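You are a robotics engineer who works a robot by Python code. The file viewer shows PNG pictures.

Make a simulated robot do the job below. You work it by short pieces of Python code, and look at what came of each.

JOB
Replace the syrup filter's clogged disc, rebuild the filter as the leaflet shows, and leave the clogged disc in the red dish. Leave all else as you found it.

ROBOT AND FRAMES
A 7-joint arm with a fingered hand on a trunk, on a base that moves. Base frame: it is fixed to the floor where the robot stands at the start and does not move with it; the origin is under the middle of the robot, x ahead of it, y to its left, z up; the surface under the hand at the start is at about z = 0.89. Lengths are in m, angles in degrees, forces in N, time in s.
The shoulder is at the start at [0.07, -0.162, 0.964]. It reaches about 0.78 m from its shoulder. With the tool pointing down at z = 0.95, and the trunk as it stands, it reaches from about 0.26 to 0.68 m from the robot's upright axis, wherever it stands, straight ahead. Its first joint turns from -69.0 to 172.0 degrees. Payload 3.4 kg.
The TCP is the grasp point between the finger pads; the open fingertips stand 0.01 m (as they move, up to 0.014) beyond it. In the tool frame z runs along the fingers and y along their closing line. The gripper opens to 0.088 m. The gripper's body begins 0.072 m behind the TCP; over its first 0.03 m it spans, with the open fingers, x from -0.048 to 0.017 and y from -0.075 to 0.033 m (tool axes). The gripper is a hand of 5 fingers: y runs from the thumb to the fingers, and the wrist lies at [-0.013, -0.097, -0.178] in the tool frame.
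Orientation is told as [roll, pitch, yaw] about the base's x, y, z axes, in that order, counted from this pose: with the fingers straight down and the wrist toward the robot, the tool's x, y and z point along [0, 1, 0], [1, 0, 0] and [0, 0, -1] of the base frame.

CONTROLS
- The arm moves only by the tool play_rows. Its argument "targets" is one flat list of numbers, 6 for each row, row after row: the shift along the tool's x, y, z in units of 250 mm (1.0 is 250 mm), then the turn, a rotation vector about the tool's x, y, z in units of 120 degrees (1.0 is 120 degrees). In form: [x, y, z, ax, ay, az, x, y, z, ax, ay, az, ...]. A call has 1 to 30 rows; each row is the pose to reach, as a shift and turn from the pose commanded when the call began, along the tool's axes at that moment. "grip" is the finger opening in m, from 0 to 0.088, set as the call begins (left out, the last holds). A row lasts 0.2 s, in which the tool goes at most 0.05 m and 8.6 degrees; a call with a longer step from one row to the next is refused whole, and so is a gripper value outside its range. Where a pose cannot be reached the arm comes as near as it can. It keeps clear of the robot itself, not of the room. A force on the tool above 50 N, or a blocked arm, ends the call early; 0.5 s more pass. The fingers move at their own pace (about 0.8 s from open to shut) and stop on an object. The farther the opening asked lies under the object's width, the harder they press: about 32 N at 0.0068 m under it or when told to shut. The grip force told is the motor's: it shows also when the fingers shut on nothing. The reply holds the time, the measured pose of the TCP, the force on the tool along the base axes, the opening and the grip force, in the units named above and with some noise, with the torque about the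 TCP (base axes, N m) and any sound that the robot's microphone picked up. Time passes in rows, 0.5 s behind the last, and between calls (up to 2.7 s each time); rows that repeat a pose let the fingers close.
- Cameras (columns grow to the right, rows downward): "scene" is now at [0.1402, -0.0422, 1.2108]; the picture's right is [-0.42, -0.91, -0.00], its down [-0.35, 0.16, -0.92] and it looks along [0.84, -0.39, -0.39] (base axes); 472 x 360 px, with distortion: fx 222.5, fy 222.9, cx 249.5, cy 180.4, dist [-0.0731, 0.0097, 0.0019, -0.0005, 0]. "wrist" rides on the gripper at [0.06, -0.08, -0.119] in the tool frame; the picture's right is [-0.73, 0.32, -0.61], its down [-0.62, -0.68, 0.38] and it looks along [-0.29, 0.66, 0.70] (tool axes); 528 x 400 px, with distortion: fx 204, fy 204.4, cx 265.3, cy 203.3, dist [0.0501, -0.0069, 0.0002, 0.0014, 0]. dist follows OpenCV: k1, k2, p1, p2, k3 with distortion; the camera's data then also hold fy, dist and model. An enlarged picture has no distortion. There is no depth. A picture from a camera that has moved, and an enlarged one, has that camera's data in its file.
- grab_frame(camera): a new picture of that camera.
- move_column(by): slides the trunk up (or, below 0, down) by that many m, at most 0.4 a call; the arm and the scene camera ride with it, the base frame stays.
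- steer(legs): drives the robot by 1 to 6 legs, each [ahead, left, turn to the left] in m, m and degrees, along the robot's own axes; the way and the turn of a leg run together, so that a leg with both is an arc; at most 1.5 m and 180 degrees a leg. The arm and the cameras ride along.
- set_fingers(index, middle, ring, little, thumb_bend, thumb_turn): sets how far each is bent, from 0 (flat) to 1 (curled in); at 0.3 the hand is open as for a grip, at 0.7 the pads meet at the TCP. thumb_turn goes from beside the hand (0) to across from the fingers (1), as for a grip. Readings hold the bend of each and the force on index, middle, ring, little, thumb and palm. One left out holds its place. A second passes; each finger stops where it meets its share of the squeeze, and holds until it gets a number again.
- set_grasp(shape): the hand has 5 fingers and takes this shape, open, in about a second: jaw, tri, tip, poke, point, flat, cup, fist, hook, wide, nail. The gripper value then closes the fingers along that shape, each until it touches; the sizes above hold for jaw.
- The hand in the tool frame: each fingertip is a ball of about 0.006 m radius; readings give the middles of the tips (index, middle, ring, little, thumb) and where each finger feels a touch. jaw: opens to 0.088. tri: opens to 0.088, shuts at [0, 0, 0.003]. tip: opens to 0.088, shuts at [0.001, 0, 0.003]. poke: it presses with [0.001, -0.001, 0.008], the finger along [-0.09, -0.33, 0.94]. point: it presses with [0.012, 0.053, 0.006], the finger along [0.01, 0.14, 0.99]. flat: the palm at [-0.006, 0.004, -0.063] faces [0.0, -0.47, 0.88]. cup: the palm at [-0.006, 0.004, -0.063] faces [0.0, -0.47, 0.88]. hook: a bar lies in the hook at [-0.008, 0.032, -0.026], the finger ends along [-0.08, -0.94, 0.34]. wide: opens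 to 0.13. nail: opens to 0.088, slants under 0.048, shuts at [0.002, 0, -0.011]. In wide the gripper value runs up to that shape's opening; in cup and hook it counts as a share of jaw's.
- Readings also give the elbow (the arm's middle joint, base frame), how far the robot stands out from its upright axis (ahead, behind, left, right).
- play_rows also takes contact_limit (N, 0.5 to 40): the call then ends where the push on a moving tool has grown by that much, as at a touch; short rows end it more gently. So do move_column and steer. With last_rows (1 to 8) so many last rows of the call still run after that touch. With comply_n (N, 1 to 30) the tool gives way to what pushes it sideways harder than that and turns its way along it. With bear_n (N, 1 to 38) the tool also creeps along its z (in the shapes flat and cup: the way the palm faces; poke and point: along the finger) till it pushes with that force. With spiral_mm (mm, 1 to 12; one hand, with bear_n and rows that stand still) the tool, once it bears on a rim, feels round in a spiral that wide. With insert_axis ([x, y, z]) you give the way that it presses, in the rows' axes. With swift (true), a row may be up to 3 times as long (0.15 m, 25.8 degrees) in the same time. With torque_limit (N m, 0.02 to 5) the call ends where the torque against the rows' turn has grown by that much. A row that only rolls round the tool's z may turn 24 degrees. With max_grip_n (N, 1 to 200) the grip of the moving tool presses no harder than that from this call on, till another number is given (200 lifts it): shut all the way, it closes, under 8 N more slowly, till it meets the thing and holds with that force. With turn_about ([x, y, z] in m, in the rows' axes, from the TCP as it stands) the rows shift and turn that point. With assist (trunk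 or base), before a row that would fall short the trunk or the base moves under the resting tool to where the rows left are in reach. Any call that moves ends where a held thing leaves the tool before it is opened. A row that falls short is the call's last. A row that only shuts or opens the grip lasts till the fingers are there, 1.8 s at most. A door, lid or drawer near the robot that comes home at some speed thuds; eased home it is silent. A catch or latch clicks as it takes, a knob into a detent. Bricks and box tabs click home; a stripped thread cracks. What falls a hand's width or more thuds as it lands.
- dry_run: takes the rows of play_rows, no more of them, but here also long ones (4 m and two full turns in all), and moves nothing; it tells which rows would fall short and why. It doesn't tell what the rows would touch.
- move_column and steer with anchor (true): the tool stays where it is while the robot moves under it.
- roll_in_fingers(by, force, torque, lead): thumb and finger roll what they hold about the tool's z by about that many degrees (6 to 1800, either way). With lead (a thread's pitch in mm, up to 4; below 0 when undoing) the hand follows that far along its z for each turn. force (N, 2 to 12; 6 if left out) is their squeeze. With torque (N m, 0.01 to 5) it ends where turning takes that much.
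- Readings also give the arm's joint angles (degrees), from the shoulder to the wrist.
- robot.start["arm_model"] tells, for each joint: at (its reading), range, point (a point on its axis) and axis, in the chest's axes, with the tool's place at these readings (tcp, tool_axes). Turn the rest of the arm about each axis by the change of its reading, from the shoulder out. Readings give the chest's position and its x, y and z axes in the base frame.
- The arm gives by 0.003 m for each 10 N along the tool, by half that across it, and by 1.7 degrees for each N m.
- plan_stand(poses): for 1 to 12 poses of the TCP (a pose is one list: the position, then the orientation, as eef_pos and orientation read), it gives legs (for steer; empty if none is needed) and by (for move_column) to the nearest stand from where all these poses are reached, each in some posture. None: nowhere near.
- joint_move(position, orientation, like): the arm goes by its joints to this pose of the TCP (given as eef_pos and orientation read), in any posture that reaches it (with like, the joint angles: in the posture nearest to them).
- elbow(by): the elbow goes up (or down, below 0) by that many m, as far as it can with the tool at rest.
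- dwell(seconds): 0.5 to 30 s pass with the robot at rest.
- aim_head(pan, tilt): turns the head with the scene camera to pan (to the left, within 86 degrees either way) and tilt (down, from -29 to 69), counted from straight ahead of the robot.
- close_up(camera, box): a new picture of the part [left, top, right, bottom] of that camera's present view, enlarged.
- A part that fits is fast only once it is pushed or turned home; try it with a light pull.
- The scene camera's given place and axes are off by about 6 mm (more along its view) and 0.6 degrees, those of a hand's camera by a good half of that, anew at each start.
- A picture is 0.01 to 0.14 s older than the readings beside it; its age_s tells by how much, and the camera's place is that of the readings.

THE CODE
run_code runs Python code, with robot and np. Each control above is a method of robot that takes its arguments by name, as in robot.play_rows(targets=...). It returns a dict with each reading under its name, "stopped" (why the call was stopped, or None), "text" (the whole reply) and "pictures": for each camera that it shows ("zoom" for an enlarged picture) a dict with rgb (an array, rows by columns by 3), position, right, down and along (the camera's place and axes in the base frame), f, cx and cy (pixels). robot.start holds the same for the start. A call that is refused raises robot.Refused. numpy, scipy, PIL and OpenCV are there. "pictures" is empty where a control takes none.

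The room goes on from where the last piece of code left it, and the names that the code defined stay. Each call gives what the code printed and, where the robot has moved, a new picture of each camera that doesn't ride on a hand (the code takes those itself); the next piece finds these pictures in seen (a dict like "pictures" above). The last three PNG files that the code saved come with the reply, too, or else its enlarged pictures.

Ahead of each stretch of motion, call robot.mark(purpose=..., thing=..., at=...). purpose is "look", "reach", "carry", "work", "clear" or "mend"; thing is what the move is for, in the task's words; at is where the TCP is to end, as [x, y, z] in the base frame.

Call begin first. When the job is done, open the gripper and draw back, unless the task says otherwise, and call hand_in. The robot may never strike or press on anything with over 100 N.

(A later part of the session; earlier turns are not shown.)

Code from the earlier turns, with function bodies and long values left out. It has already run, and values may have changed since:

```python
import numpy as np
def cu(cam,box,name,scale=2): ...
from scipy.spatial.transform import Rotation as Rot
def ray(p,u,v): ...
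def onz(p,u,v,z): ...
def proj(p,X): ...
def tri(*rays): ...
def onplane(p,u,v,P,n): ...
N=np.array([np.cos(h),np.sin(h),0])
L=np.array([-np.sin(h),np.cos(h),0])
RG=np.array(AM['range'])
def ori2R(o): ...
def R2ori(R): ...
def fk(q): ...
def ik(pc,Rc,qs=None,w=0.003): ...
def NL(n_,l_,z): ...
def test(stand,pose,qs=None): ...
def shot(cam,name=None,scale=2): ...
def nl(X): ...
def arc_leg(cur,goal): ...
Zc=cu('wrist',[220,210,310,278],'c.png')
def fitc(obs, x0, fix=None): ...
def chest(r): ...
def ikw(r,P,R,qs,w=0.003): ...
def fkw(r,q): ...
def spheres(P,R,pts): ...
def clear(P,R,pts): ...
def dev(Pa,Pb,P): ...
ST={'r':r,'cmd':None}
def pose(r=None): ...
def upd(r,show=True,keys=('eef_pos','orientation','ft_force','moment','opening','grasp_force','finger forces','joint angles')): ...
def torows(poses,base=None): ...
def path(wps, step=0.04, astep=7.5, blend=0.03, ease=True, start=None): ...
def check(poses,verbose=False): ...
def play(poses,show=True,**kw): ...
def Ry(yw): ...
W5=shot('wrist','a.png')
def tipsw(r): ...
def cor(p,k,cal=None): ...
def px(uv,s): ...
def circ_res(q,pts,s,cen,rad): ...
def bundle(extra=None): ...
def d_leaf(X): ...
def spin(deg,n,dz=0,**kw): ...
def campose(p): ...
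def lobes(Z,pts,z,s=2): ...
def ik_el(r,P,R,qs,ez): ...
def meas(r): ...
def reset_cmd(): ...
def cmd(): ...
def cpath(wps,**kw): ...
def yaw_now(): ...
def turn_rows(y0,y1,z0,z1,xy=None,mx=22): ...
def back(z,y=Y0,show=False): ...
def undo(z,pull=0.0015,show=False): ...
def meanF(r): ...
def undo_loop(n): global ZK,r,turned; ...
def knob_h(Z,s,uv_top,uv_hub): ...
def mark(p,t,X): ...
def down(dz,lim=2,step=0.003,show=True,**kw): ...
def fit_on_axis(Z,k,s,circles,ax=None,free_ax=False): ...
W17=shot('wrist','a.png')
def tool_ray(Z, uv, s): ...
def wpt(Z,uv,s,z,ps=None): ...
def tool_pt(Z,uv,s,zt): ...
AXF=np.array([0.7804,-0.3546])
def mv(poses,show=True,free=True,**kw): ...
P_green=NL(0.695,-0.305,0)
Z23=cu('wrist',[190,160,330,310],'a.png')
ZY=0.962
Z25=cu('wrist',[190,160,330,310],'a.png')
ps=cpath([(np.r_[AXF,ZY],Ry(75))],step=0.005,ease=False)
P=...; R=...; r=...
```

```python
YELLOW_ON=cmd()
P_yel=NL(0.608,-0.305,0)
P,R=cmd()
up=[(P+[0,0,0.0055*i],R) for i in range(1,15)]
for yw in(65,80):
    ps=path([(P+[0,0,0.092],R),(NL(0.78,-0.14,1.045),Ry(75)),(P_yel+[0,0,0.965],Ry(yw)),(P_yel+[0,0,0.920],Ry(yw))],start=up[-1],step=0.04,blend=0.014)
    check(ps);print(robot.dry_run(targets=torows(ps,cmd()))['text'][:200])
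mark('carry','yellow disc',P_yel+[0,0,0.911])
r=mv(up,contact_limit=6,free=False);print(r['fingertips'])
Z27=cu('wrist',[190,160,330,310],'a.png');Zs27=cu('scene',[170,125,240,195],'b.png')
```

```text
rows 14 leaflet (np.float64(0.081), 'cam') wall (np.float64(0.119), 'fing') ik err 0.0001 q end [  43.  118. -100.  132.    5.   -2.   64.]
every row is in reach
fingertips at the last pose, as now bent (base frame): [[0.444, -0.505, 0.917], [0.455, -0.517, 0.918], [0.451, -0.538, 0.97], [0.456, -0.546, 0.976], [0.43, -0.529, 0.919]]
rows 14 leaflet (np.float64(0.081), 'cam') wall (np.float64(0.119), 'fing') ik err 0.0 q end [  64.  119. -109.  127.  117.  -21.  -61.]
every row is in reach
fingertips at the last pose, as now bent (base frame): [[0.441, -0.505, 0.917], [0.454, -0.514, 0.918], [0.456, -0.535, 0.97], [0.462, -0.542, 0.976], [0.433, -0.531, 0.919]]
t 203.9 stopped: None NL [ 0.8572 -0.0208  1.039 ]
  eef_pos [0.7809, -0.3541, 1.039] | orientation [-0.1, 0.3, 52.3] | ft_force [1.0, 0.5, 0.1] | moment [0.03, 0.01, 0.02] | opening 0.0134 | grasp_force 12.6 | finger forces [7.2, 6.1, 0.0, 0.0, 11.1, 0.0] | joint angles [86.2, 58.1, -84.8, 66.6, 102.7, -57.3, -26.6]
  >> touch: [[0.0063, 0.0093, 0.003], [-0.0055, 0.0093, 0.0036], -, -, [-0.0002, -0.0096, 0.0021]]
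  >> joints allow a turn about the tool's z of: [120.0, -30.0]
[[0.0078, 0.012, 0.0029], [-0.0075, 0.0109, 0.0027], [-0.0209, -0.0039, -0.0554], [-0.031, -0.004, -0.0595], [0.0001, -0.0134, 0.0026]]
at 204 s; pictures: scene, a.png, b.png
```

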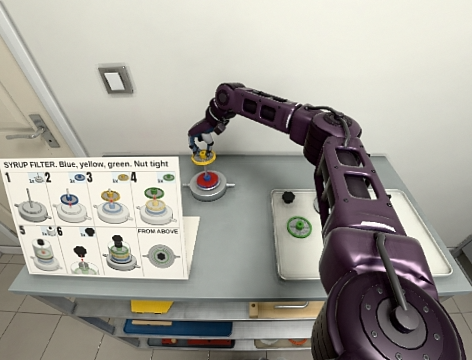

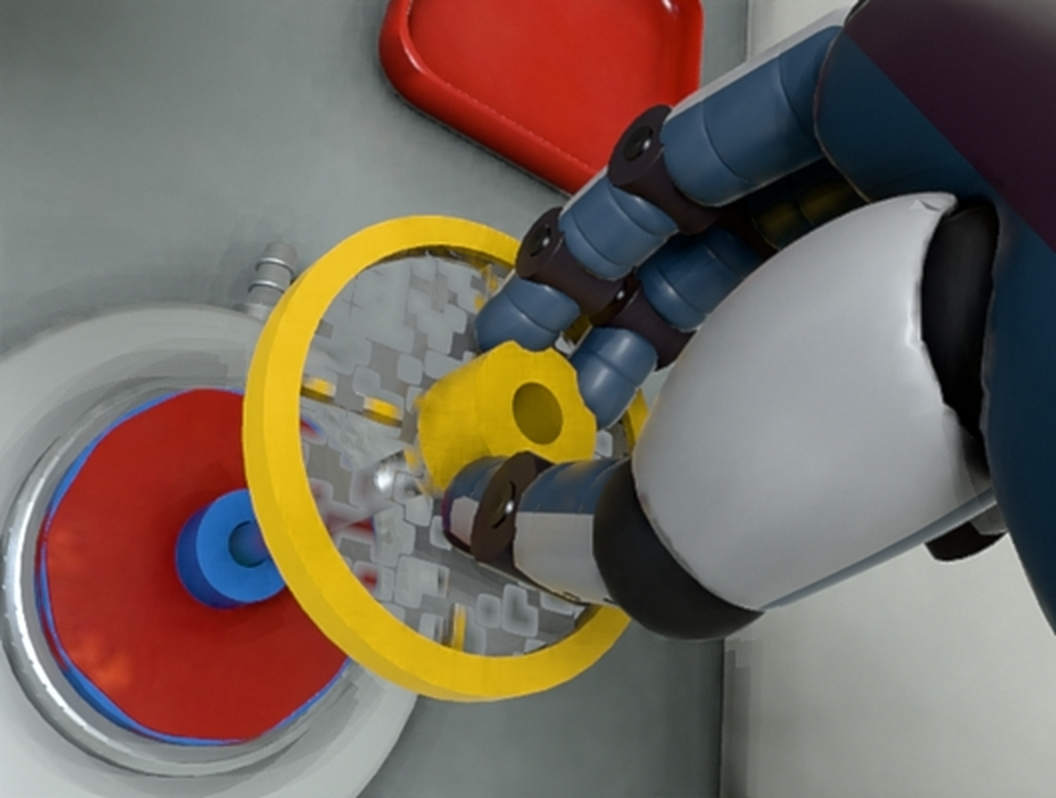

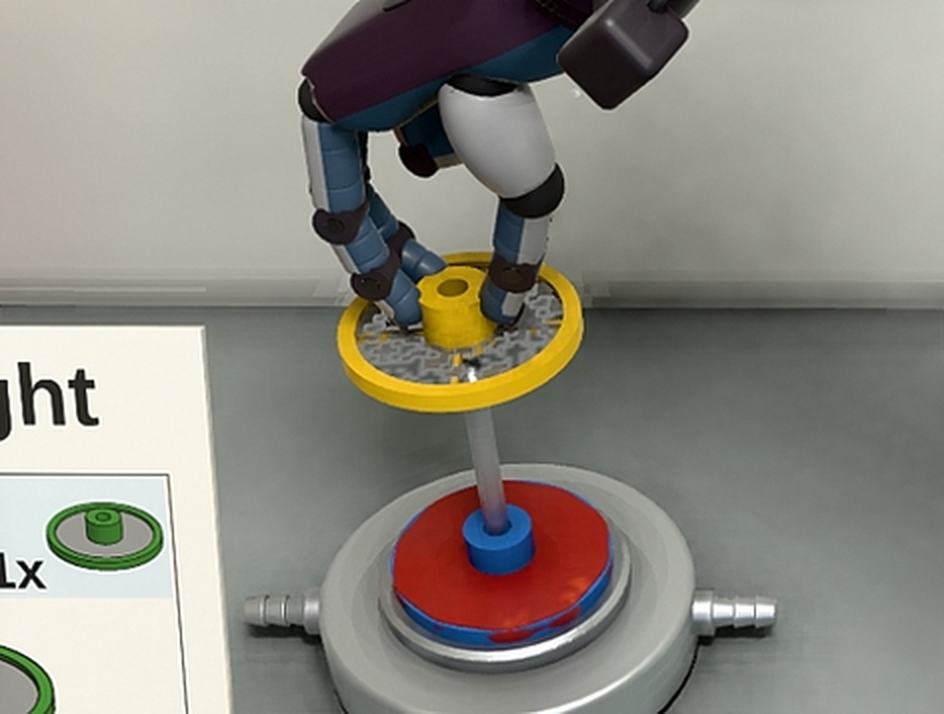

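```python
Zy_held=Z27
P,R=cmd()
ps=cpath([(P+[0,0,0.014],R),(NL(0.78,-0.14,1.045),Ry(78)),(P_yel+[0,0,0.965],Ry(85)),(P_yel+[0,0,0.920],Ry(85))],step=0.038,blend=0.014)
check(ps)
r=mv(ps)
r=down(0.018)
Zs28=cu('scene',[260,170,390,290],'b.png');Z28=cu('wrist',[190,160,330,310],'a.png')
```

```text
rows 14 leaflet (np.float64(0.081), 'cam') wall (np.float64(0.119), 'fing') ik err 0.0 q end [  67.  119. -109.  125.  120.  -25.  -67.]
t 208.0 stopped: None NL [ 0.6104 -0.3053  0.9209]
  eef_pos [0.4426, -0.5195, 0.9209] | orientation [0.1, 0.1, 62.1] | ft_force [0.0, 0.1, -0.9] | moment [-0.01, -0.02, 0.01] | opening 0.0123 | grasp_force 12.2 | finger forces [8.1, 7.0, 0.0, 0.0, 11.0, 0.0] | joint angles [82.8, 121.7, -116.4, 124.9, 108.9, -34.9, -58.7]
  >> touch: [[0.0045, 0.0088, 0.0039], [-0.0045, 0.0092, 0.0034], -, -, [-0.0014, -0.0115, 0.0032]]
  >> joints allow a turn about the tool's z of: [10.0, -80.0]
t 209.5 stopped: stopped in row 5: the force on the tool changed by as much as was asked; the commanded pose now lies on the row's line, as far along as the tool got NL [ 0.6103 -0.306   0.9116]
  eef_pos [0.4422, -0.5201, 0.9116] | orientation [0.0, 0.0, 62.1] | ft_force [-0.1, -0.9, 0.8] | moment [0.02, -0.03, 0.01] | opening 0.0122 | grasp_force 12.1 | finger forces [8.2, 7.4, 0.1, 0.0, 11.3, 0.1] | joint angles [83.3, 120.7, -118.7, 123.8, 109.1, -33.3, -60.0]
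  >> touch: [[0.0035, 0.0077, 0.0032], [-0.0053, 0.0086, 0.0039], -, -, [-0.0013, -0.0104, 0.0026]]
  >> joints allow a turn about the tool's z of: [10.0, -90.0]
  >> stopped in row 5: the force on the tool changed by as much as was asked; the commanded pose now lies on the row's line, as far along as the tool got
at 210 s; pictures: scene, b.png, a.png
```

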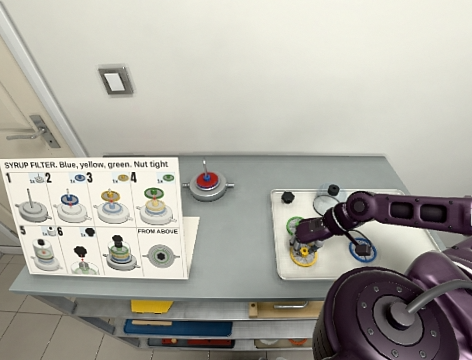

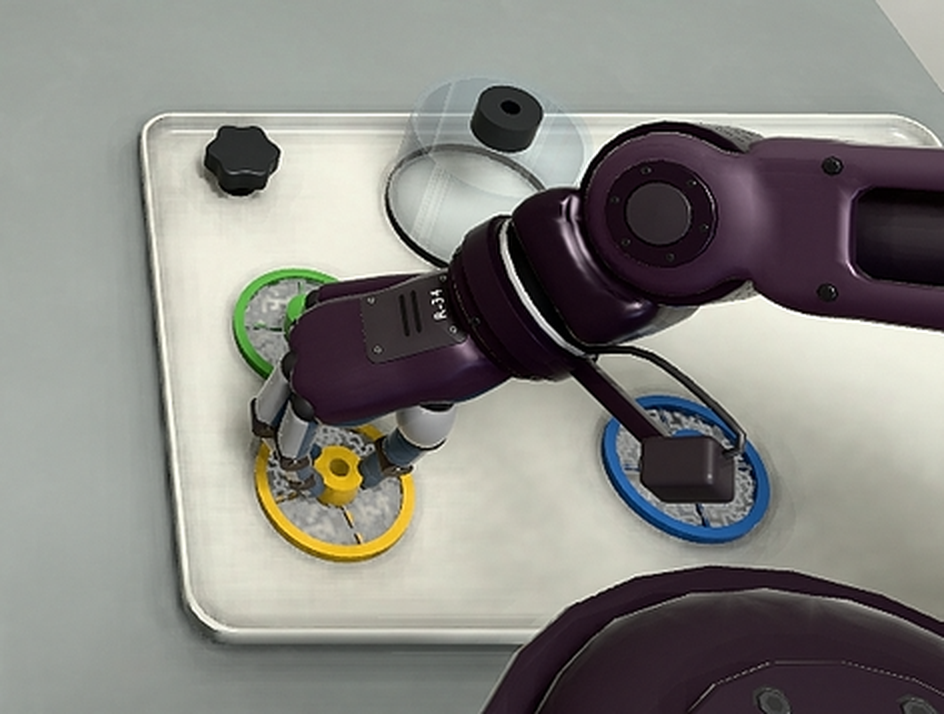

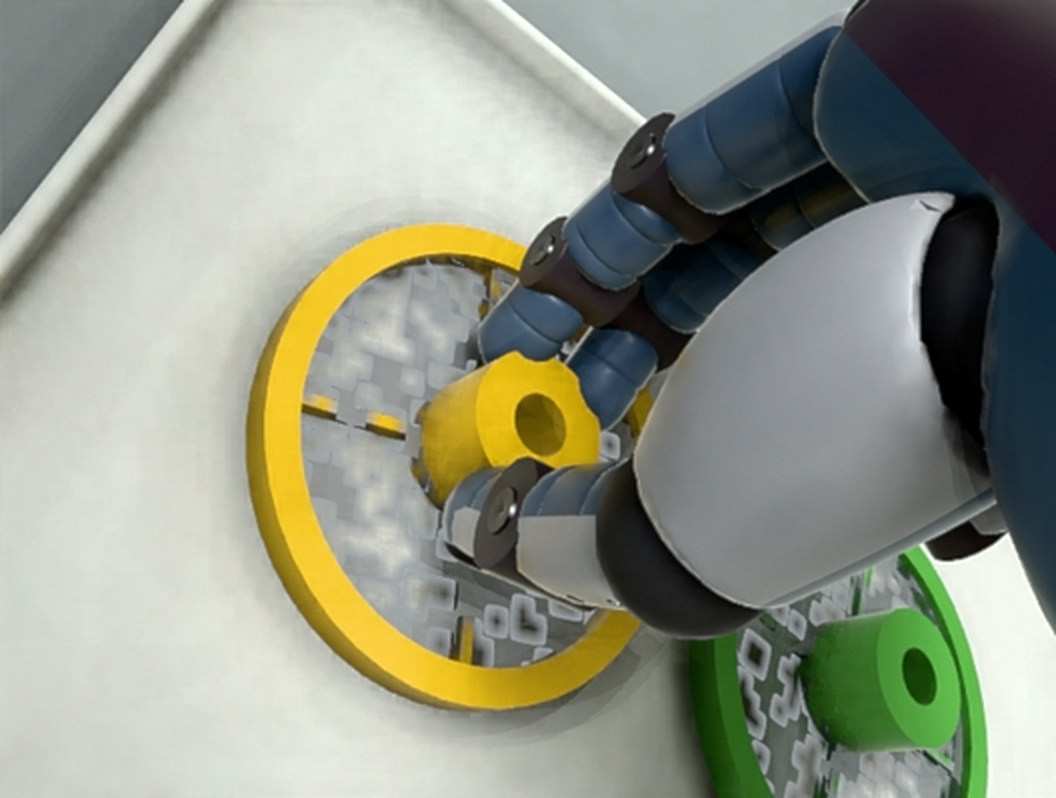

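```python
Zd=cu('wrist',[0,0,528,400],'a.png')
for nm,a,b in[('near-left',(W5,(247,163)),(W17,(490,262))),('near-right',(W5,(305,311)),(W17,(463,350)))]:
    X,e=tri(ray(cor(a[0],'w'),*px(a[1],2)),ray(cor(b[0],'w'),*px(b[1],2)));print(nm,nl(X),e)
X,e=tri(ray(cor(W5,'w'),*px((388,186),2)),ray(cor(Zc,'w'),*px((622,278),2)));print('far-left',nl(X),e)
for z in(0.903,0.908): print([nl(onz(cor(W5,'w'),*px(uv,2),z)) for uv in[(255,160),(370,181),(405,203),(440,290),(430,308),(318,308),(290,290),(247,180)]])
print('gusset',nl(onz(cor(W17,'w'),*px((217,323),2),0.892)),nl(onz(cor(W17,'w'),*px((360,134),2),0.892)),'foot',nl(onz(cor(W17,'w'),*px((148,452),2),0.892)),nl(onz(cor(W17,'w'),*px((396,108),2),0.892)))
def Rt(yw,ty=0,tx=0):
    # hand leaning to its little-finger side by ty, towards the fingers by tx
    return Ry(yw)@Rot.from_euler('y',ty,degrees=True).as_matrix()@Rot.from_euler('x',tx,degrees=True).as_matrix()
print(Ry(0).T@Rt(0,20)@np.array([0,0,-1]),Ry(0).T@Rt(0,0,10)@np.array([0,0,-1]))
```

```text
near-left [0.8772 0.2809 0.8976] [3.61502994311959e-05, 3.615029943119237e-05]
near-right [0.873  0.1469 0.905 ] [0.00010875544037636624, 0.00010875544037651967]
far-left [0.9827 0.2699 0.9144] [0.0005257054585595639, 0.0005257054585598182]
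[array([0.8815, 0.2798, 0.903 ]), array([0.974 , 0.2834, 0.903 ]), array([1.0024, 0.2648, 0.903 ]), array([0.9982, 0.1668, 0.903 ]), array([0.9787, 0.1478, 0.903 ]), array([0.8832, 0.1503, 0.903 ]), array([0.8694, 0.1654, 0.903 ]), array([0.8703, 0.2589, 0.903 ])]
[array([0.8793, 0.2743, 0.908 ]), array([0.9702, 0.2779, 0.908 ]), array([0.9981, 0.2596, 0.908 ]), array([0.994 , 0.1634, 0.908 ]), array([0.9748, 0.1447, 0.908 ]), array([0.881 , 0.1472, 0.908 ]), array([0.8674, 0.162 , 0.908 ]), array([0.8683, 0.2539, 0.908 ])]
gusset [0.723  0.0765 0.892 ] [0.7209 0.33   0.892 ] foot [ 0.7343 -0.0085  0.892 ] [0.732  0.4087 0.892 ]
[-0.342   0.     -0.9397] [ 0.      0.1736 -0.9848]
at 210 s; pictures: a.png
```

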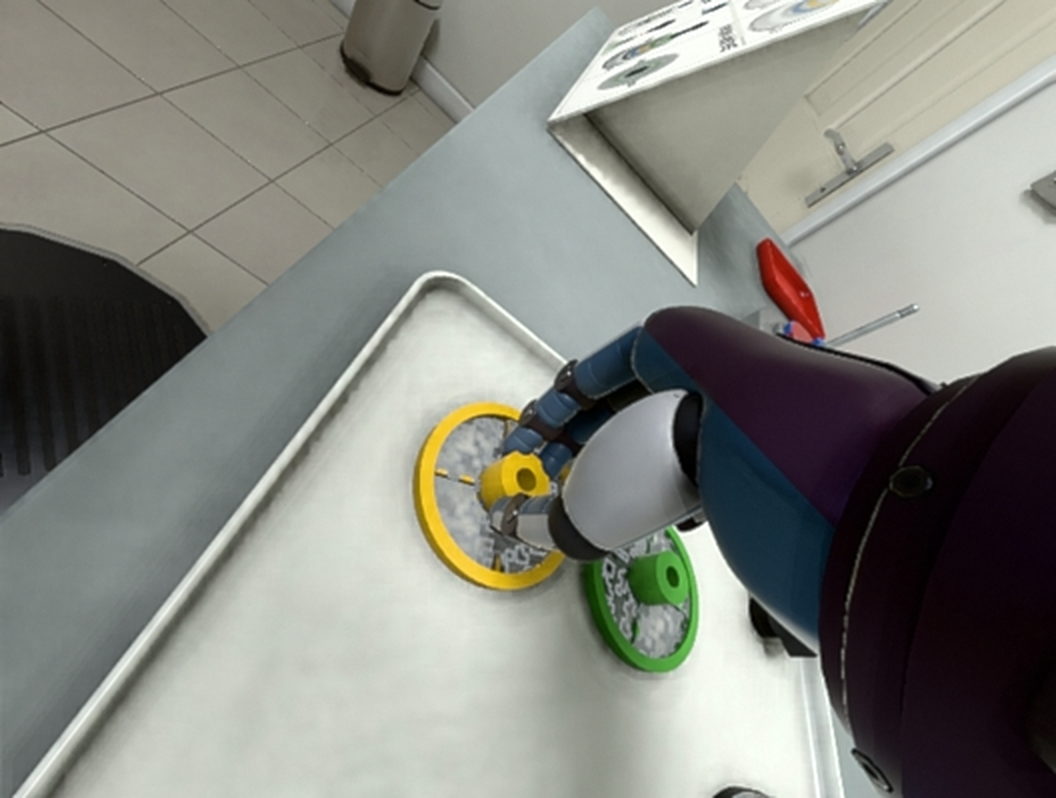

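```python
def d_leaf(X):
    n_,l_,z=nl(X);p=np.array([n_,z]);out=[]
    for a,b,l0,l1 in[((0.541,0.892),(0.696,1.156),-0.011,0.41),((0.725,0.892),(0.696,1.15),0.07,0.335)]:
        a=np.array(a);b=np.array(b);t=np.clip((p-a)@(b-a)/((b-a)@(b-a)),0,1)
        out.append(np.hypot(np.linalg.norm(p-a-t*(b-a)),max(0,l0-l_,l_-l1)))
    return min(out)
def fake(n_,l_,hd,zc):
    return {'chest position':NL(n_,l_,zc),'chest axes':Rot.from_euler('z',hd-23,degrees=True).as_matrix().T}
def armclear(P,R,pts):
    S=spheres(P,R,pts)+[('fore',pts[3]+t*(pts[5]-pts[3]),0.05) for t in np.linspace(0,1,21)]
    return {nm:round(float(min(d_leaf(c)-rr for n2,c,rr in S if n2==nm)),3) for nm in('upper','fore','cam')}
Pd=NL(0.924,0.207,0.909)
for st in[(0.193,0.03,44.6,1.232),(0.21,0.05,58,1.232),(0.21,0.05,58,1.30),(0.21,0.12,58,1.27)]:
    f=fake(*st);print(st)
    for yw,ty in[(0,20),(20,20),(35,20),(20,0),(45,0)]:
        best=None;qq=np.array([100,50,-110,60,80,-50,20.])
        for ez in np.arange(1.18,1.36,0.02):
            q_,e=ik_el(f,Pd,Rt(yw,ty),qq,ez)
            if e>0.0015: continue
            qq=q_;pts=fkw(f,qq)[2];c=armclear(Pd,Rt(yw,ty),pts)
            if best is None or c['fore']>best[0]['fore']: best=(c,np.round(qq),np.round(nl(pts[3]),3))
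        print('  ',yw,ty,best)
```

```text
(0.193, 0.03, 44.6, 1.232)
   0 20 ({'upper': 0.025, 'fore': -0.019, 'cam': 0.091}, array([  95.,   41., -147.,   58.,   74.,  -17.,  101.]), array([0.663, 0.001, 1.229]))
   20 20 ({'upper': 0.011, 'fore': -0.023, 'cam': 0.091}, array([  91.,   41., -147.,   47.,  164.,  -14.,   -4.]), array([ 0.663, -0.002,  1.213]))
   35 20 ({'upper': -0.014, 'fore': -0.046, 'cam': 0.098}, array([  79.,   40., -124.,   26.,  164.,  -35.,  -29.]), array([0.656, 0.007, 1.168]))
   20 0 ({'upper': 0.024, 'fore': -0.017, 'cam': 0.073}, array([  94.,   36., -147.,   50.,   98.,  -23.,   52.]), array([0.659, 0.028, 1.226]))
   45 0 ({'upper': 0.011, 'fore': -0.021, 'cam': 0.07}, array([  91.,   37., -147.,   42.,  158.,  -22.,  -28.]), array([0.66 , 0.019, 1.212]))
(0.21, 0.05, 58, 1.232)
   0 20 ({'upper': 0.027, 'fore': -0.002, 'cam': 0.091}, array([ 103.,   69., -147.,   76.,   48.,  -23.,  115.]), array([ 0.691, -0.017,  1.238]))
   20 20 ({'upper': 0.021, 'fore': 0.001, 'cam': 0.091}, array([ 100.,   69., -147.,   67.,  121.,   -8.,   27.]), array([ 0.69 , -0.019,  1.231]))
   35 20 ({'upper': 0.002, 'fore': -0.007, 'cam': 0.098}, array([  90.,   69., -134.,   56.,  164.,  -22.,  -30.]), array([ 0.69 , -0.015,  1.213]))
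   20 0 ({'upper': 0.033, 'fore': 0.007, 'cam': 0.073}, array([ 103.,   64., -147.,   72.,   66.,  -27.,   73.]), array([0.693, 0.009, 1.244]))
   45 0 ({'upper': 0.026, 'fore': 0.009, 'cam': 0.07}, array([ 101.,   66., -147.,   64.,  123.,  -15.,   -4.]), array([ 0.692, -0.   ,  1.237]))
(0.21, 0.05, 58, 1.3)
   0 20 ({'upper': 0.058, 'fore': 0.011, 'cam': 0.091}, array([  87.,   60., -147.,   65.,   28.,  -15.,  144.]), array([0.692, 0.025, 1.269]))
   20 20 ({'upper': 0.034, 'fore': 0.007, 'cam': 0.091}, array([  76.,   64., -129.,   55.,  164.,   -6.,  -17.]), array([0.688, 0.004, 1.245]))
   35 20 ({'upper': 0.005, 'fore': -0.011, 'cam': 0.098}, array([  61.,   62., -105.,   40.,  164.,  -26.,  -39.]), array([0.68 , 0.007, 1.214]))
   20 0 ({'upper': 0.061, 'fore': 0.018, 'cam': 0.073}, array([  88.,   57., -147.,   61.,   62.,  -17.,   85.]), array([0.691, 0.046, 1.272]))
   45 0 ({'upper': 0.049, 'fore': 0.02, 'cam': 0.07}, array([  84.,   59., -143.,   53.,  164.,  -10.,  -40.]), array([0.69 , 0.032, 1.26 ]))
(0.21, 0.12, 58, 1.27)
   0 20 ({'upper': 0.047, 'fore': 0.002, 'cam': 0.091}, array([  97.,   76., -147.,   75.,   33.,  -16.,  125.]), array([0.683, 0.017, 1.258]))
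   20 20 ({'upper': 0.034, 'fore': 0.003, 'cam': 0.091}, array([  86.,   77., -135.,   64.,  164.,   -8.,  -23.]), array([0.681, 0.013, 1.244]))
   35 20 ({'upper': 0.006, 'fore': -0.011, 'cam': 0.098}, array([  62.,   75., -104.,   51.,  164.,  -27.,  -42.]), array([0.678, 0.016, 1.215]))
   20 0 ({'upper': 0.052, 'fore': 0.013, 'cam': 0.073}, array([  98.,   72., -147.,   72.,   57.,  -20.,   77.]), array([0.688, 0.037, 1.263]))
   45 0 ({'upper': 0.046, 'fore': 0.017, 'cam': 0.07}, array([  95.,   72., -147.,   63.,  154.,  -11.,  -39.]), array([0.687, 0.035, 1.256]))
at 210 s; pictures: none, as the robot has not moved
```

```python
from scipy.optimize import minimize
EDGE_A=NL(0.696,-0.011,1.156);EDGE_B=NL(0.696,0.41,1.156)
def segdist(p1,q1,p2=EDGE_A,q2=EDGE_B):
    t=np.linspace(0,1,41)[:,None];X=p1+t*(q1-p1);d=q2-p2
    s=np.clip((X-p2)@d/(d@d),0,1)[:,None];return np.linalg.norm(X-p2-s*d,axis=1).min()
def opt(ty,x0,nb=0.21,hdmax=110,zmax=1.44,mar=8):
    def parts(x):
        f=fake(nb,x[0]/200,x[1],x[2]/200);P,R,pts=fkw(f,x[4:]);return P,R,pts
    def cl(x):
        P,R,pts=parts(x);sgn=1 if pts[3][2]>1.16 else -1
        return sgn*min(segdist(pts[3],pts[5])-0.05,segdist(pts[1],pts[3])-0.055)
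    def eq(x):
        P,R,pts=parts(x);return np.r_[(P-Pd)*100,20*Rot.from_matrix(R@Rt(x[3],ty).T).as_rotvec()]
    b=[(-40,90),(30,hdmax),(1.2*200,zmax*200),(-60,90)]+[(lo+mar,hi-mar) for lo,hi in RG];b[7]=(22,140)
    s=minimize(lambda x:-cl(x)*1000,x0,method='SLSQP',bounds=b,constraints=[dict(type='eq',fun=eq)],options=dict(maxiter=150))
    x=s.x;P,R,pts=parts(x)
    print(ty,'L',round(x[0]/200,3),'hd',round(x[1]),'z',round(x[2]/200,3),'yaw',round(x[3]),np.round(x[4:]),'cl',round(cl(x),3),'err',round(np.abs(eq(x)).max(),3),'elbow',np.round(nl(pts[3]),3),armclear(P,R,pts))
    return x
for ty in(20,0):
    for x0 in([10,58,260,20,87,60,-139,65,60,-15,90],[20,90,265,20,30,85,-110,60,90,-15,20],[40,100,265,0,-10,100,-70,60,0,-15,120]):
        x=opt(ty,np.array(x0,float))
```

```text
20 L 0.091 hd 74 z 1.321 yaw 19 [  63.   81. -139.   54.   73.   19.   89.] cl 0.019 err 0.0 elbow [0.688 0.081 1.273] {'upper': 0.062, 'fore': 0.019, 'cam': 0.091}
20 L 0.098 hd 75 z 1.327 yaw 15 [  62.   82. -139.   56.   83.   18.   82.] cl 0.019 err 0.0 elbow [0.688 0.089 1.278] {'upper': 0.067, 'fore': 0.019, 'cam': 0.09}
20 L 0.043 hd 71 z 1.257 yaw 3 [-58. 105.  -5.  75.   9. -11. 164.] cl 0.015 err 0.0 elbow [0.694 0.037 1.276] {'upper': 0.065, 'fore': 0.015, 'cam': 0.091}
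0 L 0.118 hd 74 z 1.332 yaw 42 [  63.   81. -139.   53.   56.   17.   74.] cl 0.028 err 0.0 elbow [0.688 0.107 1.284] {'upper': 0.073, 'fore': 0.028, 'cam': 0.069}
0 L 0.12 hd 73 z 1.261 yaw 52 [-56. 105. -27.  61.  60.  29.  71.] cl 0.031 err 0.001 elbow [0.693 0.117 1.276] {'upper': 0.065, 'fore': 0.031, 'cam': 0.073}
0 L 0.108 hd 71 z 1.277 yaw 22 [-58. 107. -15.  72. -13.  -6. 164.] cl 0.029 err 0.0 elbow [0.694 0.104 1.299] {'upper': 0.088, 'fore': 0.029, 'cam': 0.072}
at 210 s; pictures: none, as the robot has not moved
```

```python
def NLv(X): return np.stack([X@N,X@L,X[:,2]],1)
def d_obst(X):
    Y=NLv(np.atleast_2d(X));p=Y[:,[0,2]];out=[]
    for a,b,l0,l1 in[((0.541,0.892),(0.696,1.156),-0.011,0.41),((0.725,0.892),(0.696,1.15),0.07,0.335)]:
        a=np.array(a);b=np.array(b);t=np.clip((p-a)@(b-a)/((b-a)@(b-a)),0,1)[:,None]
        out.append(np.hypot(np.linalg.norm(p-a-t*(b-a),axis=1),np.maximum(0,np.maximum(l0-Y[:,1],Y[:,1]-l1))))
    rr=np.linalg.norm(np.atleast_2d(X)[:,:2]-AXF,axis=1)
    out.append(np.hypot(np.maximum(rr-0.004,0),np.maximum(Y[:,2]-1.015,0)))
    out.append(np.hypot(np.maximum(rr-0.062,0),np.maximum(Y[:,2]-0.927,0)))
    out.append(1.03-Y[:,0])
    return np.array(out)
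tU=np.linspace(0,1,16)[:,None];tF=np.linspace(0,1,21)[:,None]
rU=np.r_[np.full(15,0.048),0.058];rF=np.r_[0.058,np.full(6,0.045),np.full(13,0.037),0.045]
HP=np.array([(-0.013,-0.06,-0.13),(-0.013,-0.02,-0.085),(-0.013,0.02,-0.05),(0.063,-0.086,-0.127),(0.03,-0.075,-0.13)]);rH=np.array([0.042,0.04,0.038,0.028,0.015])
def clr(P,R,pts,full=False):
    X=np.r_[pts[1]+tU*(pts[3]-pts[1]),pts[3]+tF*(pts[5]-pts[3]),P+HP@R.T];rad=np.r_[rU,rF,rH]
    D=d_obst(X)-rad;tb=(X[:37,2]-0.9-rad[:37]).min()
    if full:
        return dict(up=D[:2,:16].min().round(3),fore=D[:2,16:37].min().round(3),hand=D[:2,37:].min().round(3),filt=D[2:4].min().round(3),wall=D[4].min().round(3),table=round(tb,3))
    return np.r_[D.min(0),tb]
def opt2(ty,x0,nb=0.21,hd=(30,100),zr=(1.0,1.44),mar=8,tx=0):
    def parts(x):
        f=fake(nb,x[0]/200,x[1],x[2]/200);return fkw(f,x[4:11])
    def eq(x):
        P,R,pts=parts(x);return np.r_[(P-Pd)*100,20*Rot.from_matrix(R@Rt(x[3],ty,tx).T).as_rotvec()]
    b=[(-60,90),hd,(zr[0]*200,zr[1]*200),(-60,90)]+[(lo+mar,hi-mar) for lo,hi in RG]+[(-100,100)];b[7]=(22,140)
    s=minimize(lambda x:-x[11],np.r_[x0,0],method='SLSQP',bounds=b,constraints=[dict(type='eq',fun=eq),dict(type='ineq',fun=lambda x:clr(*parts(x))*1000-x[11])],options=dict(maxiter=200))
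    x=s.x;P,R,pts=parts(x)
    print(ty,tx,'L',round(x[0]/200,3),'hd',round(x[1]),'z',round(x[2]/200,3),'yaw',round(x[3]),np.round(x[4:11]),'err',round(np.abs(eq(x)).max(),3),'elbow',np.round(nl(pts[3]),3),{k:float(v) for k,v in clr(P,R,pts,True).items()})
    return x
for ty in(20,28,0):
    for x0 in([-20,60,215,20,80,60,-70,45,90,-50,10],[18,74,264,19,63,81,-139,54,73,19,89]):
        x=opt2(ty,np.array(x0,float))
```

```text
20 0 L -0.133 hd 67 z 1.037 yaw 9 [ 88.  65. -79.  61.  64. -62.  64.] err 0.0 elbow [ 0.693 -0.095  1.038] {'up': 0.044, 'fore': 0.044, 'hand': 0.101, 'filt': 0.063, 'wall': 0.044, 'table': 0.08}
20 0 L 0.112 hd 76 z 1.336 yaw 7 [  59.   82. -139.   59.  106.   17.   66.] err 0.0 elbow [0.687 0.104 1.287] {'up': 0.073, 'fore': 0.031, 'hand': 0.101, 'filt': 0.102, 'wall': 0.045, 'table': 0.127}
28 0 L -0.115 hd 67 z 1.051 yaw 1 [ 90.  72. -89.  71.  62. -55.  83.] err 0.0 elbow [ 0.695 -0.115  1.053] {'up': 0.056, 'fore': 0.047, 'hand': 0.102, 'filt': 0.06, 'wall': 0.047, 'table': 0.095}
28 0 L 0.102 hd 76 z 1.33 yaw 0 [  58.   83. -139.   61.  117.   22.   66.] err 0.0 elbow [0.687 0.095 1.282] {'up': 0.068, 'fore': 0.023, 'hand': 0.102, 'filt': 0.089, 'wall': 0.048, 'table': 0.115}
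0 0 L -0.103 hd 67 z 1.06 yaw 43 [ 89.  65. -82.  55.  76. -60.  16.] err 0.0 elbow [ 0.693 -0.068  1.063] {'up': 0.015, 'fore': 0.015, 'hand': 0.081, 'filt': 0.073, 'wall': 0.044, 'table': 0.105}
0 0 L 0.135 hd 75 z 1.343 yaw 31 [  61.   82. -139.   56.   83.   12.   58.] err 0.0 elbow [0.687 0.126 1.294] {'up': 0.081, 'fore': 0.041, 'hand': 0.08, 'filt': 0.127, 'wall': 0.044, 'table': 0.142}
at 210 s; pictures: none, as the robot has not moved
```

```python
def check(poses):
    q=np.array(ST['r']['joint angles']);W=None;em=0
    for P,R in poses:
        q,e=ikw(ST['r'],P,R,q);em=max(em,e);c=clr(P,R,fkw(ST['r'],q)[2],True)
        W=c if W is None else {k:min(W[k],c[k]) for k in c}
    print('rows',len(poses),{k:float(v) for k,v in W.items()},'ik err',round(em,4),'q end',np.round(q))
P,R=cmd()
mark('clear','yellow disc',P+[0,0,0.03])
r=mv([(P,R)],grip=0.036,show=False);Zyt=cu('wrist',[190,160,330,310],'c.png');YELLOW_TRAY=cmd()
TY=25;YB=15
def pinch_pose(xy,z,yw,ty=TY):
    R=Rt(yw,ty);off=R@np.array([0.0003,0,0.003]);return np.r_[np.array(xy)[:2]-off[:2],z],R
Ph,Rh=pinch_pose(AXF,1.045,YB)
P,R=cmd()
ps=cpath([(P+[0,0,0.05],R),(NL(0.76,-0.17,1.055),Rt(45,14)),(Ph+[0,0,0.012],Rh),(Ph,Rh)],step=0.042,blend=0.018,astep=7.8)
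check(ps);print(robot.dry_run(targets=torows(ps,cmd()))['text'])
```

```text
rows 14 {'up': 0.294, 'fore': 0.112, 'hand': 0.061, 'filt': 0.04, 'wall': 0.107, 'table': 0.164} ik err 0.0 q end [ 79.  67. -79.  88.  66. -50.  66.]
every row is in reach
fingertips at the last pose, as now bent (base frame): [[0.805, -0.351, 1.043], [0.803, -0.365, 1.037], [0.768, -0.393, 1.077], [0.766, -0.404, 1.078], [0.755, -0.351, 1.041]]
at 211 s; pictures: scene, c.png
```

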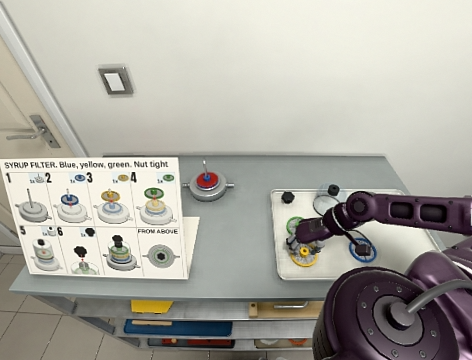

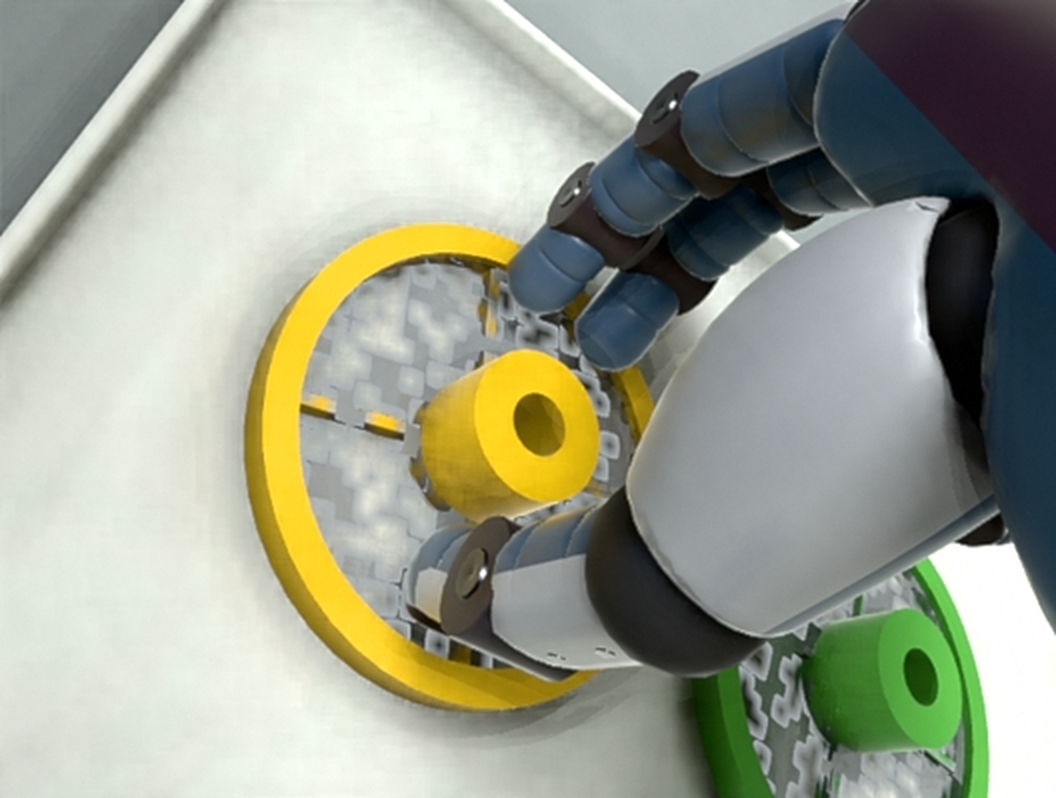

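```python
mark('reach','clogged disc',np.r_[AXF,0.942])
r=mv(ps)
r=upd(robot.set_grasp(shape='tip'));print(r['fingertips'])
Z29=cu('wrist',[130,170,330,320],'a.png');Zs29=cu('scene',[160,110,260,205],'b.png');print(cmd()[0],Ph,R2ori(cmd()[1]),R2ori(Rh))
```

```text
t 215.0 stopped: None NL [ 0.8565 -0.0231  1.0425]
  eef_pos [0.7794, -0.3559, 1.0425] | orientation [24.8, 0.3, -8.1] | ft_force [1.1, -0.6, 0.0] | moment [0.02, -0.01, 0.0] | opening 0.0347 | grasp_force 0.0 | finger forces [0.1, 0.0, 0.0, 0.1, 0.0, 0.1] | joint angles [79.4, 67.1, -80.2, 88.6, 66.5, -50.4, 66.5]
  >> joints allow a turn about the tool's z of: [90.0, -90.0]
t 215.9 stopped: None NL [ 0.8562 -0.023   1.0423]
  eef_pos [0.7792, -0.3557, 1.0423] | orientation [24.8, 0.3, -8.1] | ft_force [0.3, -0.3, 0.4] | moment [0.01, 0.01, 0.01] | opening 0.0817 | grasp_force 0.0 | finger forces [0.0, 0.1, 0.0, 0.1, 0.0, 0.1] | joint angles [79.3, 67.1, -80.2, 88.6, 66.5, -50.4, 66.5]
[[-0.0004, 0.0491, 0.0027], [-0.0067, -0.0038, -0.0348], [-0.021, -0.0061, -0.0467], [-0.0295, -0.007, -0.0517], [0.0003, -0.0503, 0.0008]]
[ 0.7795 -0.3564  1.0431] [ 0.7802 -0.3561  1.045 ] [24.9521  0.045  -8.045 ] [25.  0. -8.]
at 216 s; pictures: scene, a.png, b.png
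```

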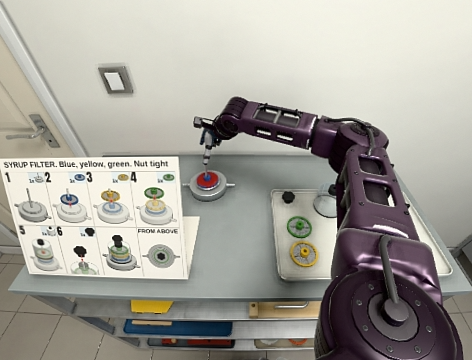

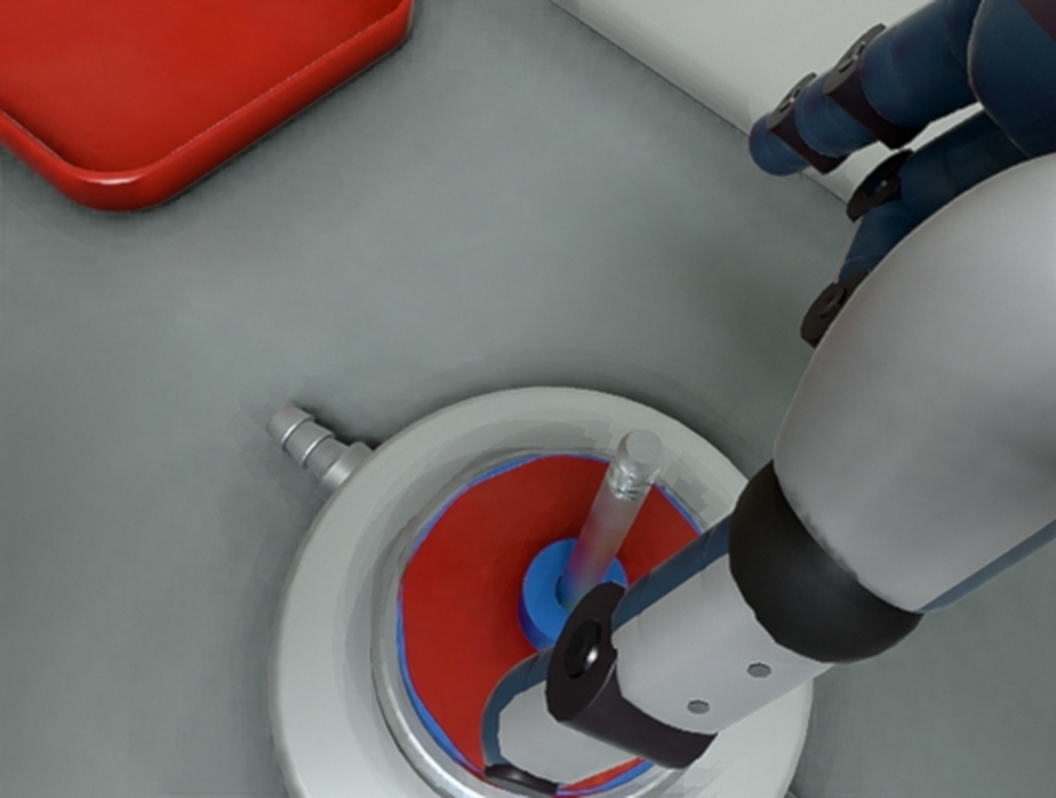

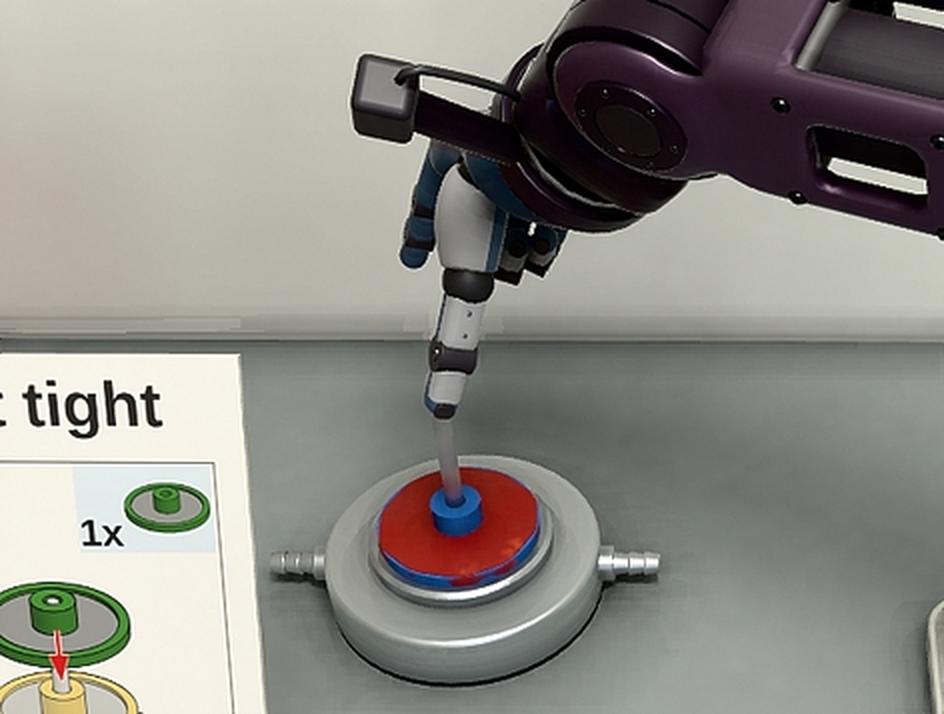

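```python
print('tip',wpt(Z29,(642,445),2,1.0145))
Pb,Rb=pinch_pose(AXF,0.942,YB)
r=mv(cpath([(np.r_[Pb[:2],0.985],Rb)],step=0.022),grip=0.036,show=False)
Z30=cu('wrist',[190,160,330,310],'c.png')
r=mv(cpath([(Pb,Rb)],step=0.005,ease=False),contact_limit=2.5);print(r['fingertips'])
Z31=cu('wrist',[190,130,330,310],'a.png');Zs31=cu('scene',[175,140,240,200],'b.png')
```

```text
tip [ 0.7801 -0.3544  1.0145]
t 220.2 stopped: None NL [ 0.8567 -0.0216  0.9428]
  eef_pos [0.7802, -0.3546, 0.9428] | orientation [24.8, 0.3, -8.1] | ft_force [-0.5, -0.4, 0.4] | moment [0.02, -0.04, 0.01] | opening 0.0344 | grasp_force 0.0 | finger forces [0.0, 0.1, 0.0, 0.1, 0.5, 0.0] | joint angles [67.1, 63.6, -81.9, 82.9, 58.3, -37.2, 71.4]
  >> touch: [-, -, -, -, [-0.0045, -0.0268, 0.01]]
  >> joints allow a turn about the tool's z of: [90.0, -10.0]
[[0.0004, 0.0239, 0.0048], [-0.0073, -0.0026, -0.0397], [-0.021, -0.0061, -0.0467], [-0.0309, -0.007, -0.0521], [-0.0003, -0.025, 0.0034]]
at 220 s; pictures: scene, c.png, a.png, b.png
```

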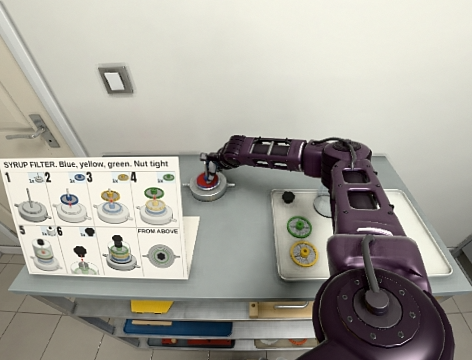

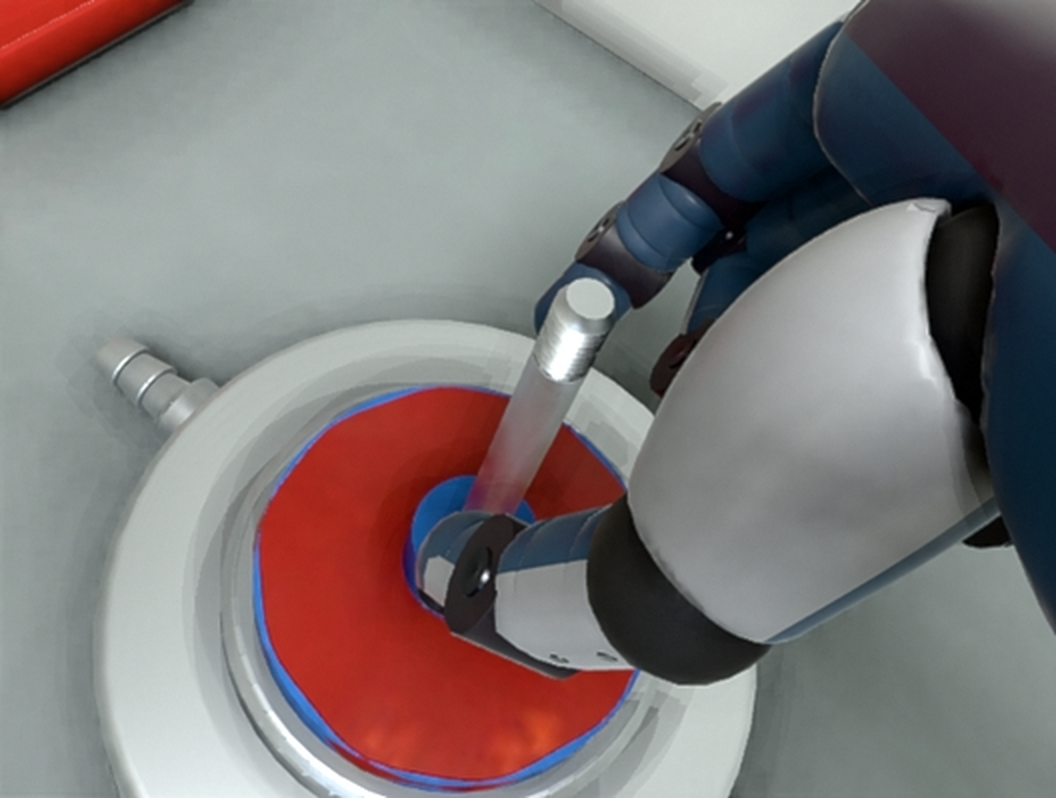

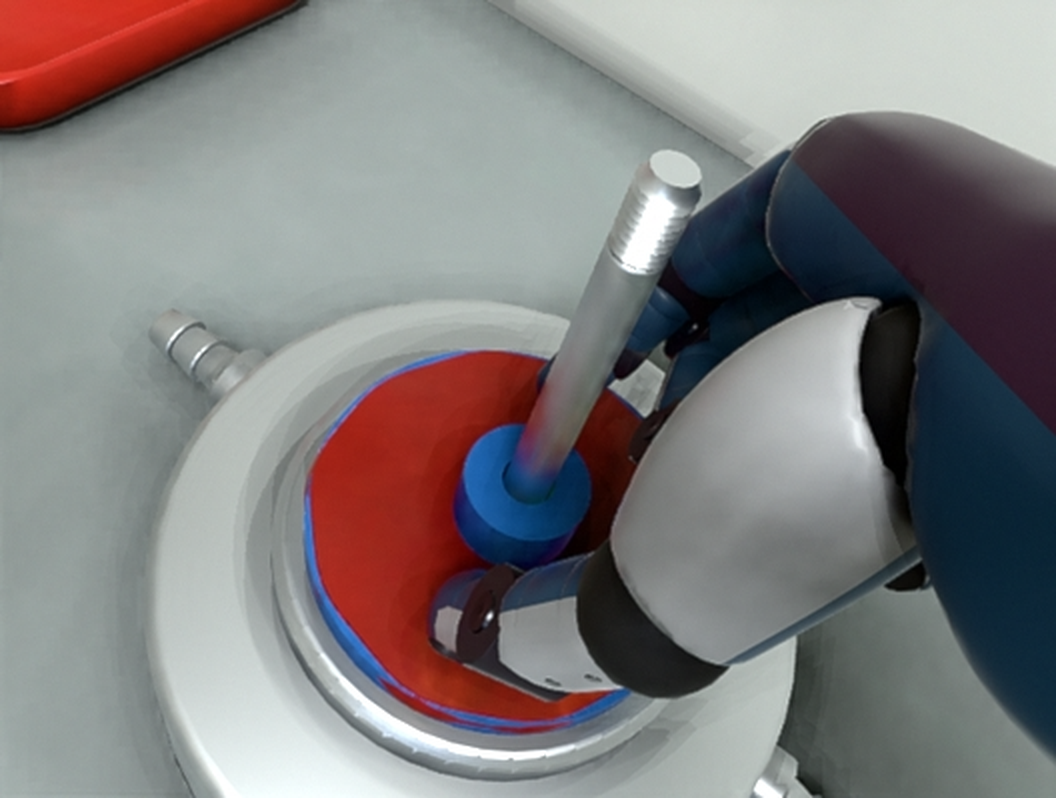

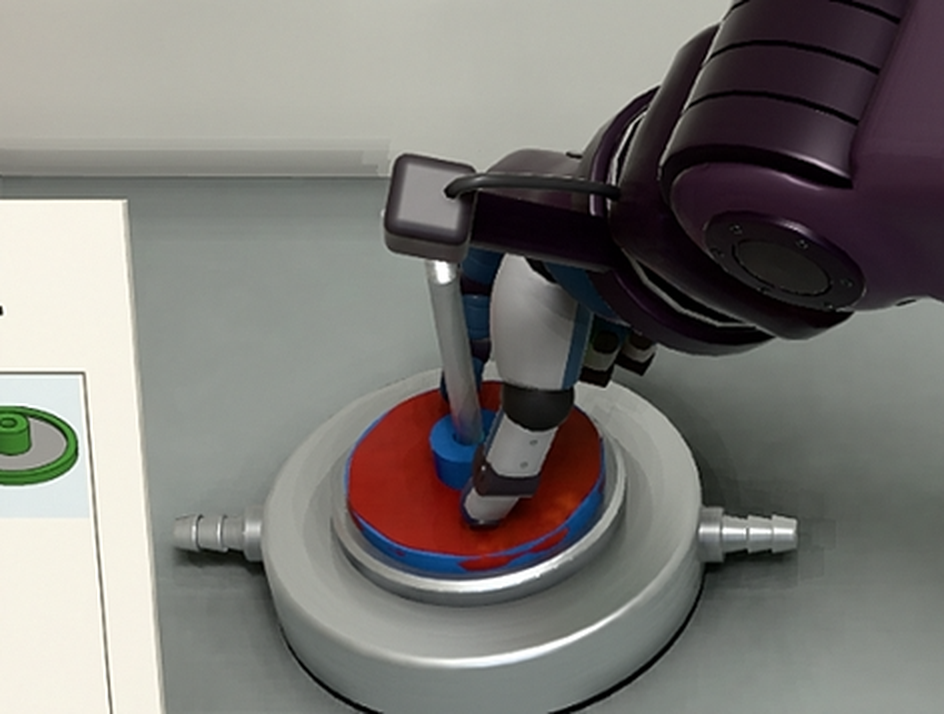

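```python
P,R=cmd()
r=mv([(P,R)]*3,grip=0.0,max_grip_n=12,free=False);print(r['fingertips'],cmd()[0])
Z32=cu('wrist',[190,160,330,310],'a.png')
```

```text
t 221.3 stopped: None NL [ 0.8568 -0.0236  0.9424]
  eef_pos [0.7795, -0.3565, 0.9424] | orientation [24.8, 0.3, -8.1] | ft_force [0.8, 0.6, 1.5] | moment [0.0, 0.03, 0.01] | opening 0.0146 | grasp_force 5.5 | finger forces [9.7, 0.1, 0.0, 0.1, 9.6, 0.0] | joint angles [67.0, 63.7, -81.8, 83.0, 58.2, -37.2, 71.5]
  >> mean force: [0.25, -0.1, 1.46]
  >> touch: [[-0.0006, 0.0103, 0.0035], -, -, -, [0.0008, -0.0125, 0.0034]]
  >> joints allow a turn about the tool's z of: [90.0, -10.0]
[[0.0, 0.0116, 0.0044], [-0.0068, -0.0037, -0.0412], [-0.0209, -0.006, -0.0481], [-0.0306, -0.0057, -0.0535], [0.0002, -0.0157, 0.0025]] [ 0.7803 -0.3558  0.9424]
at 221 s; pictures: scene, a.png
```

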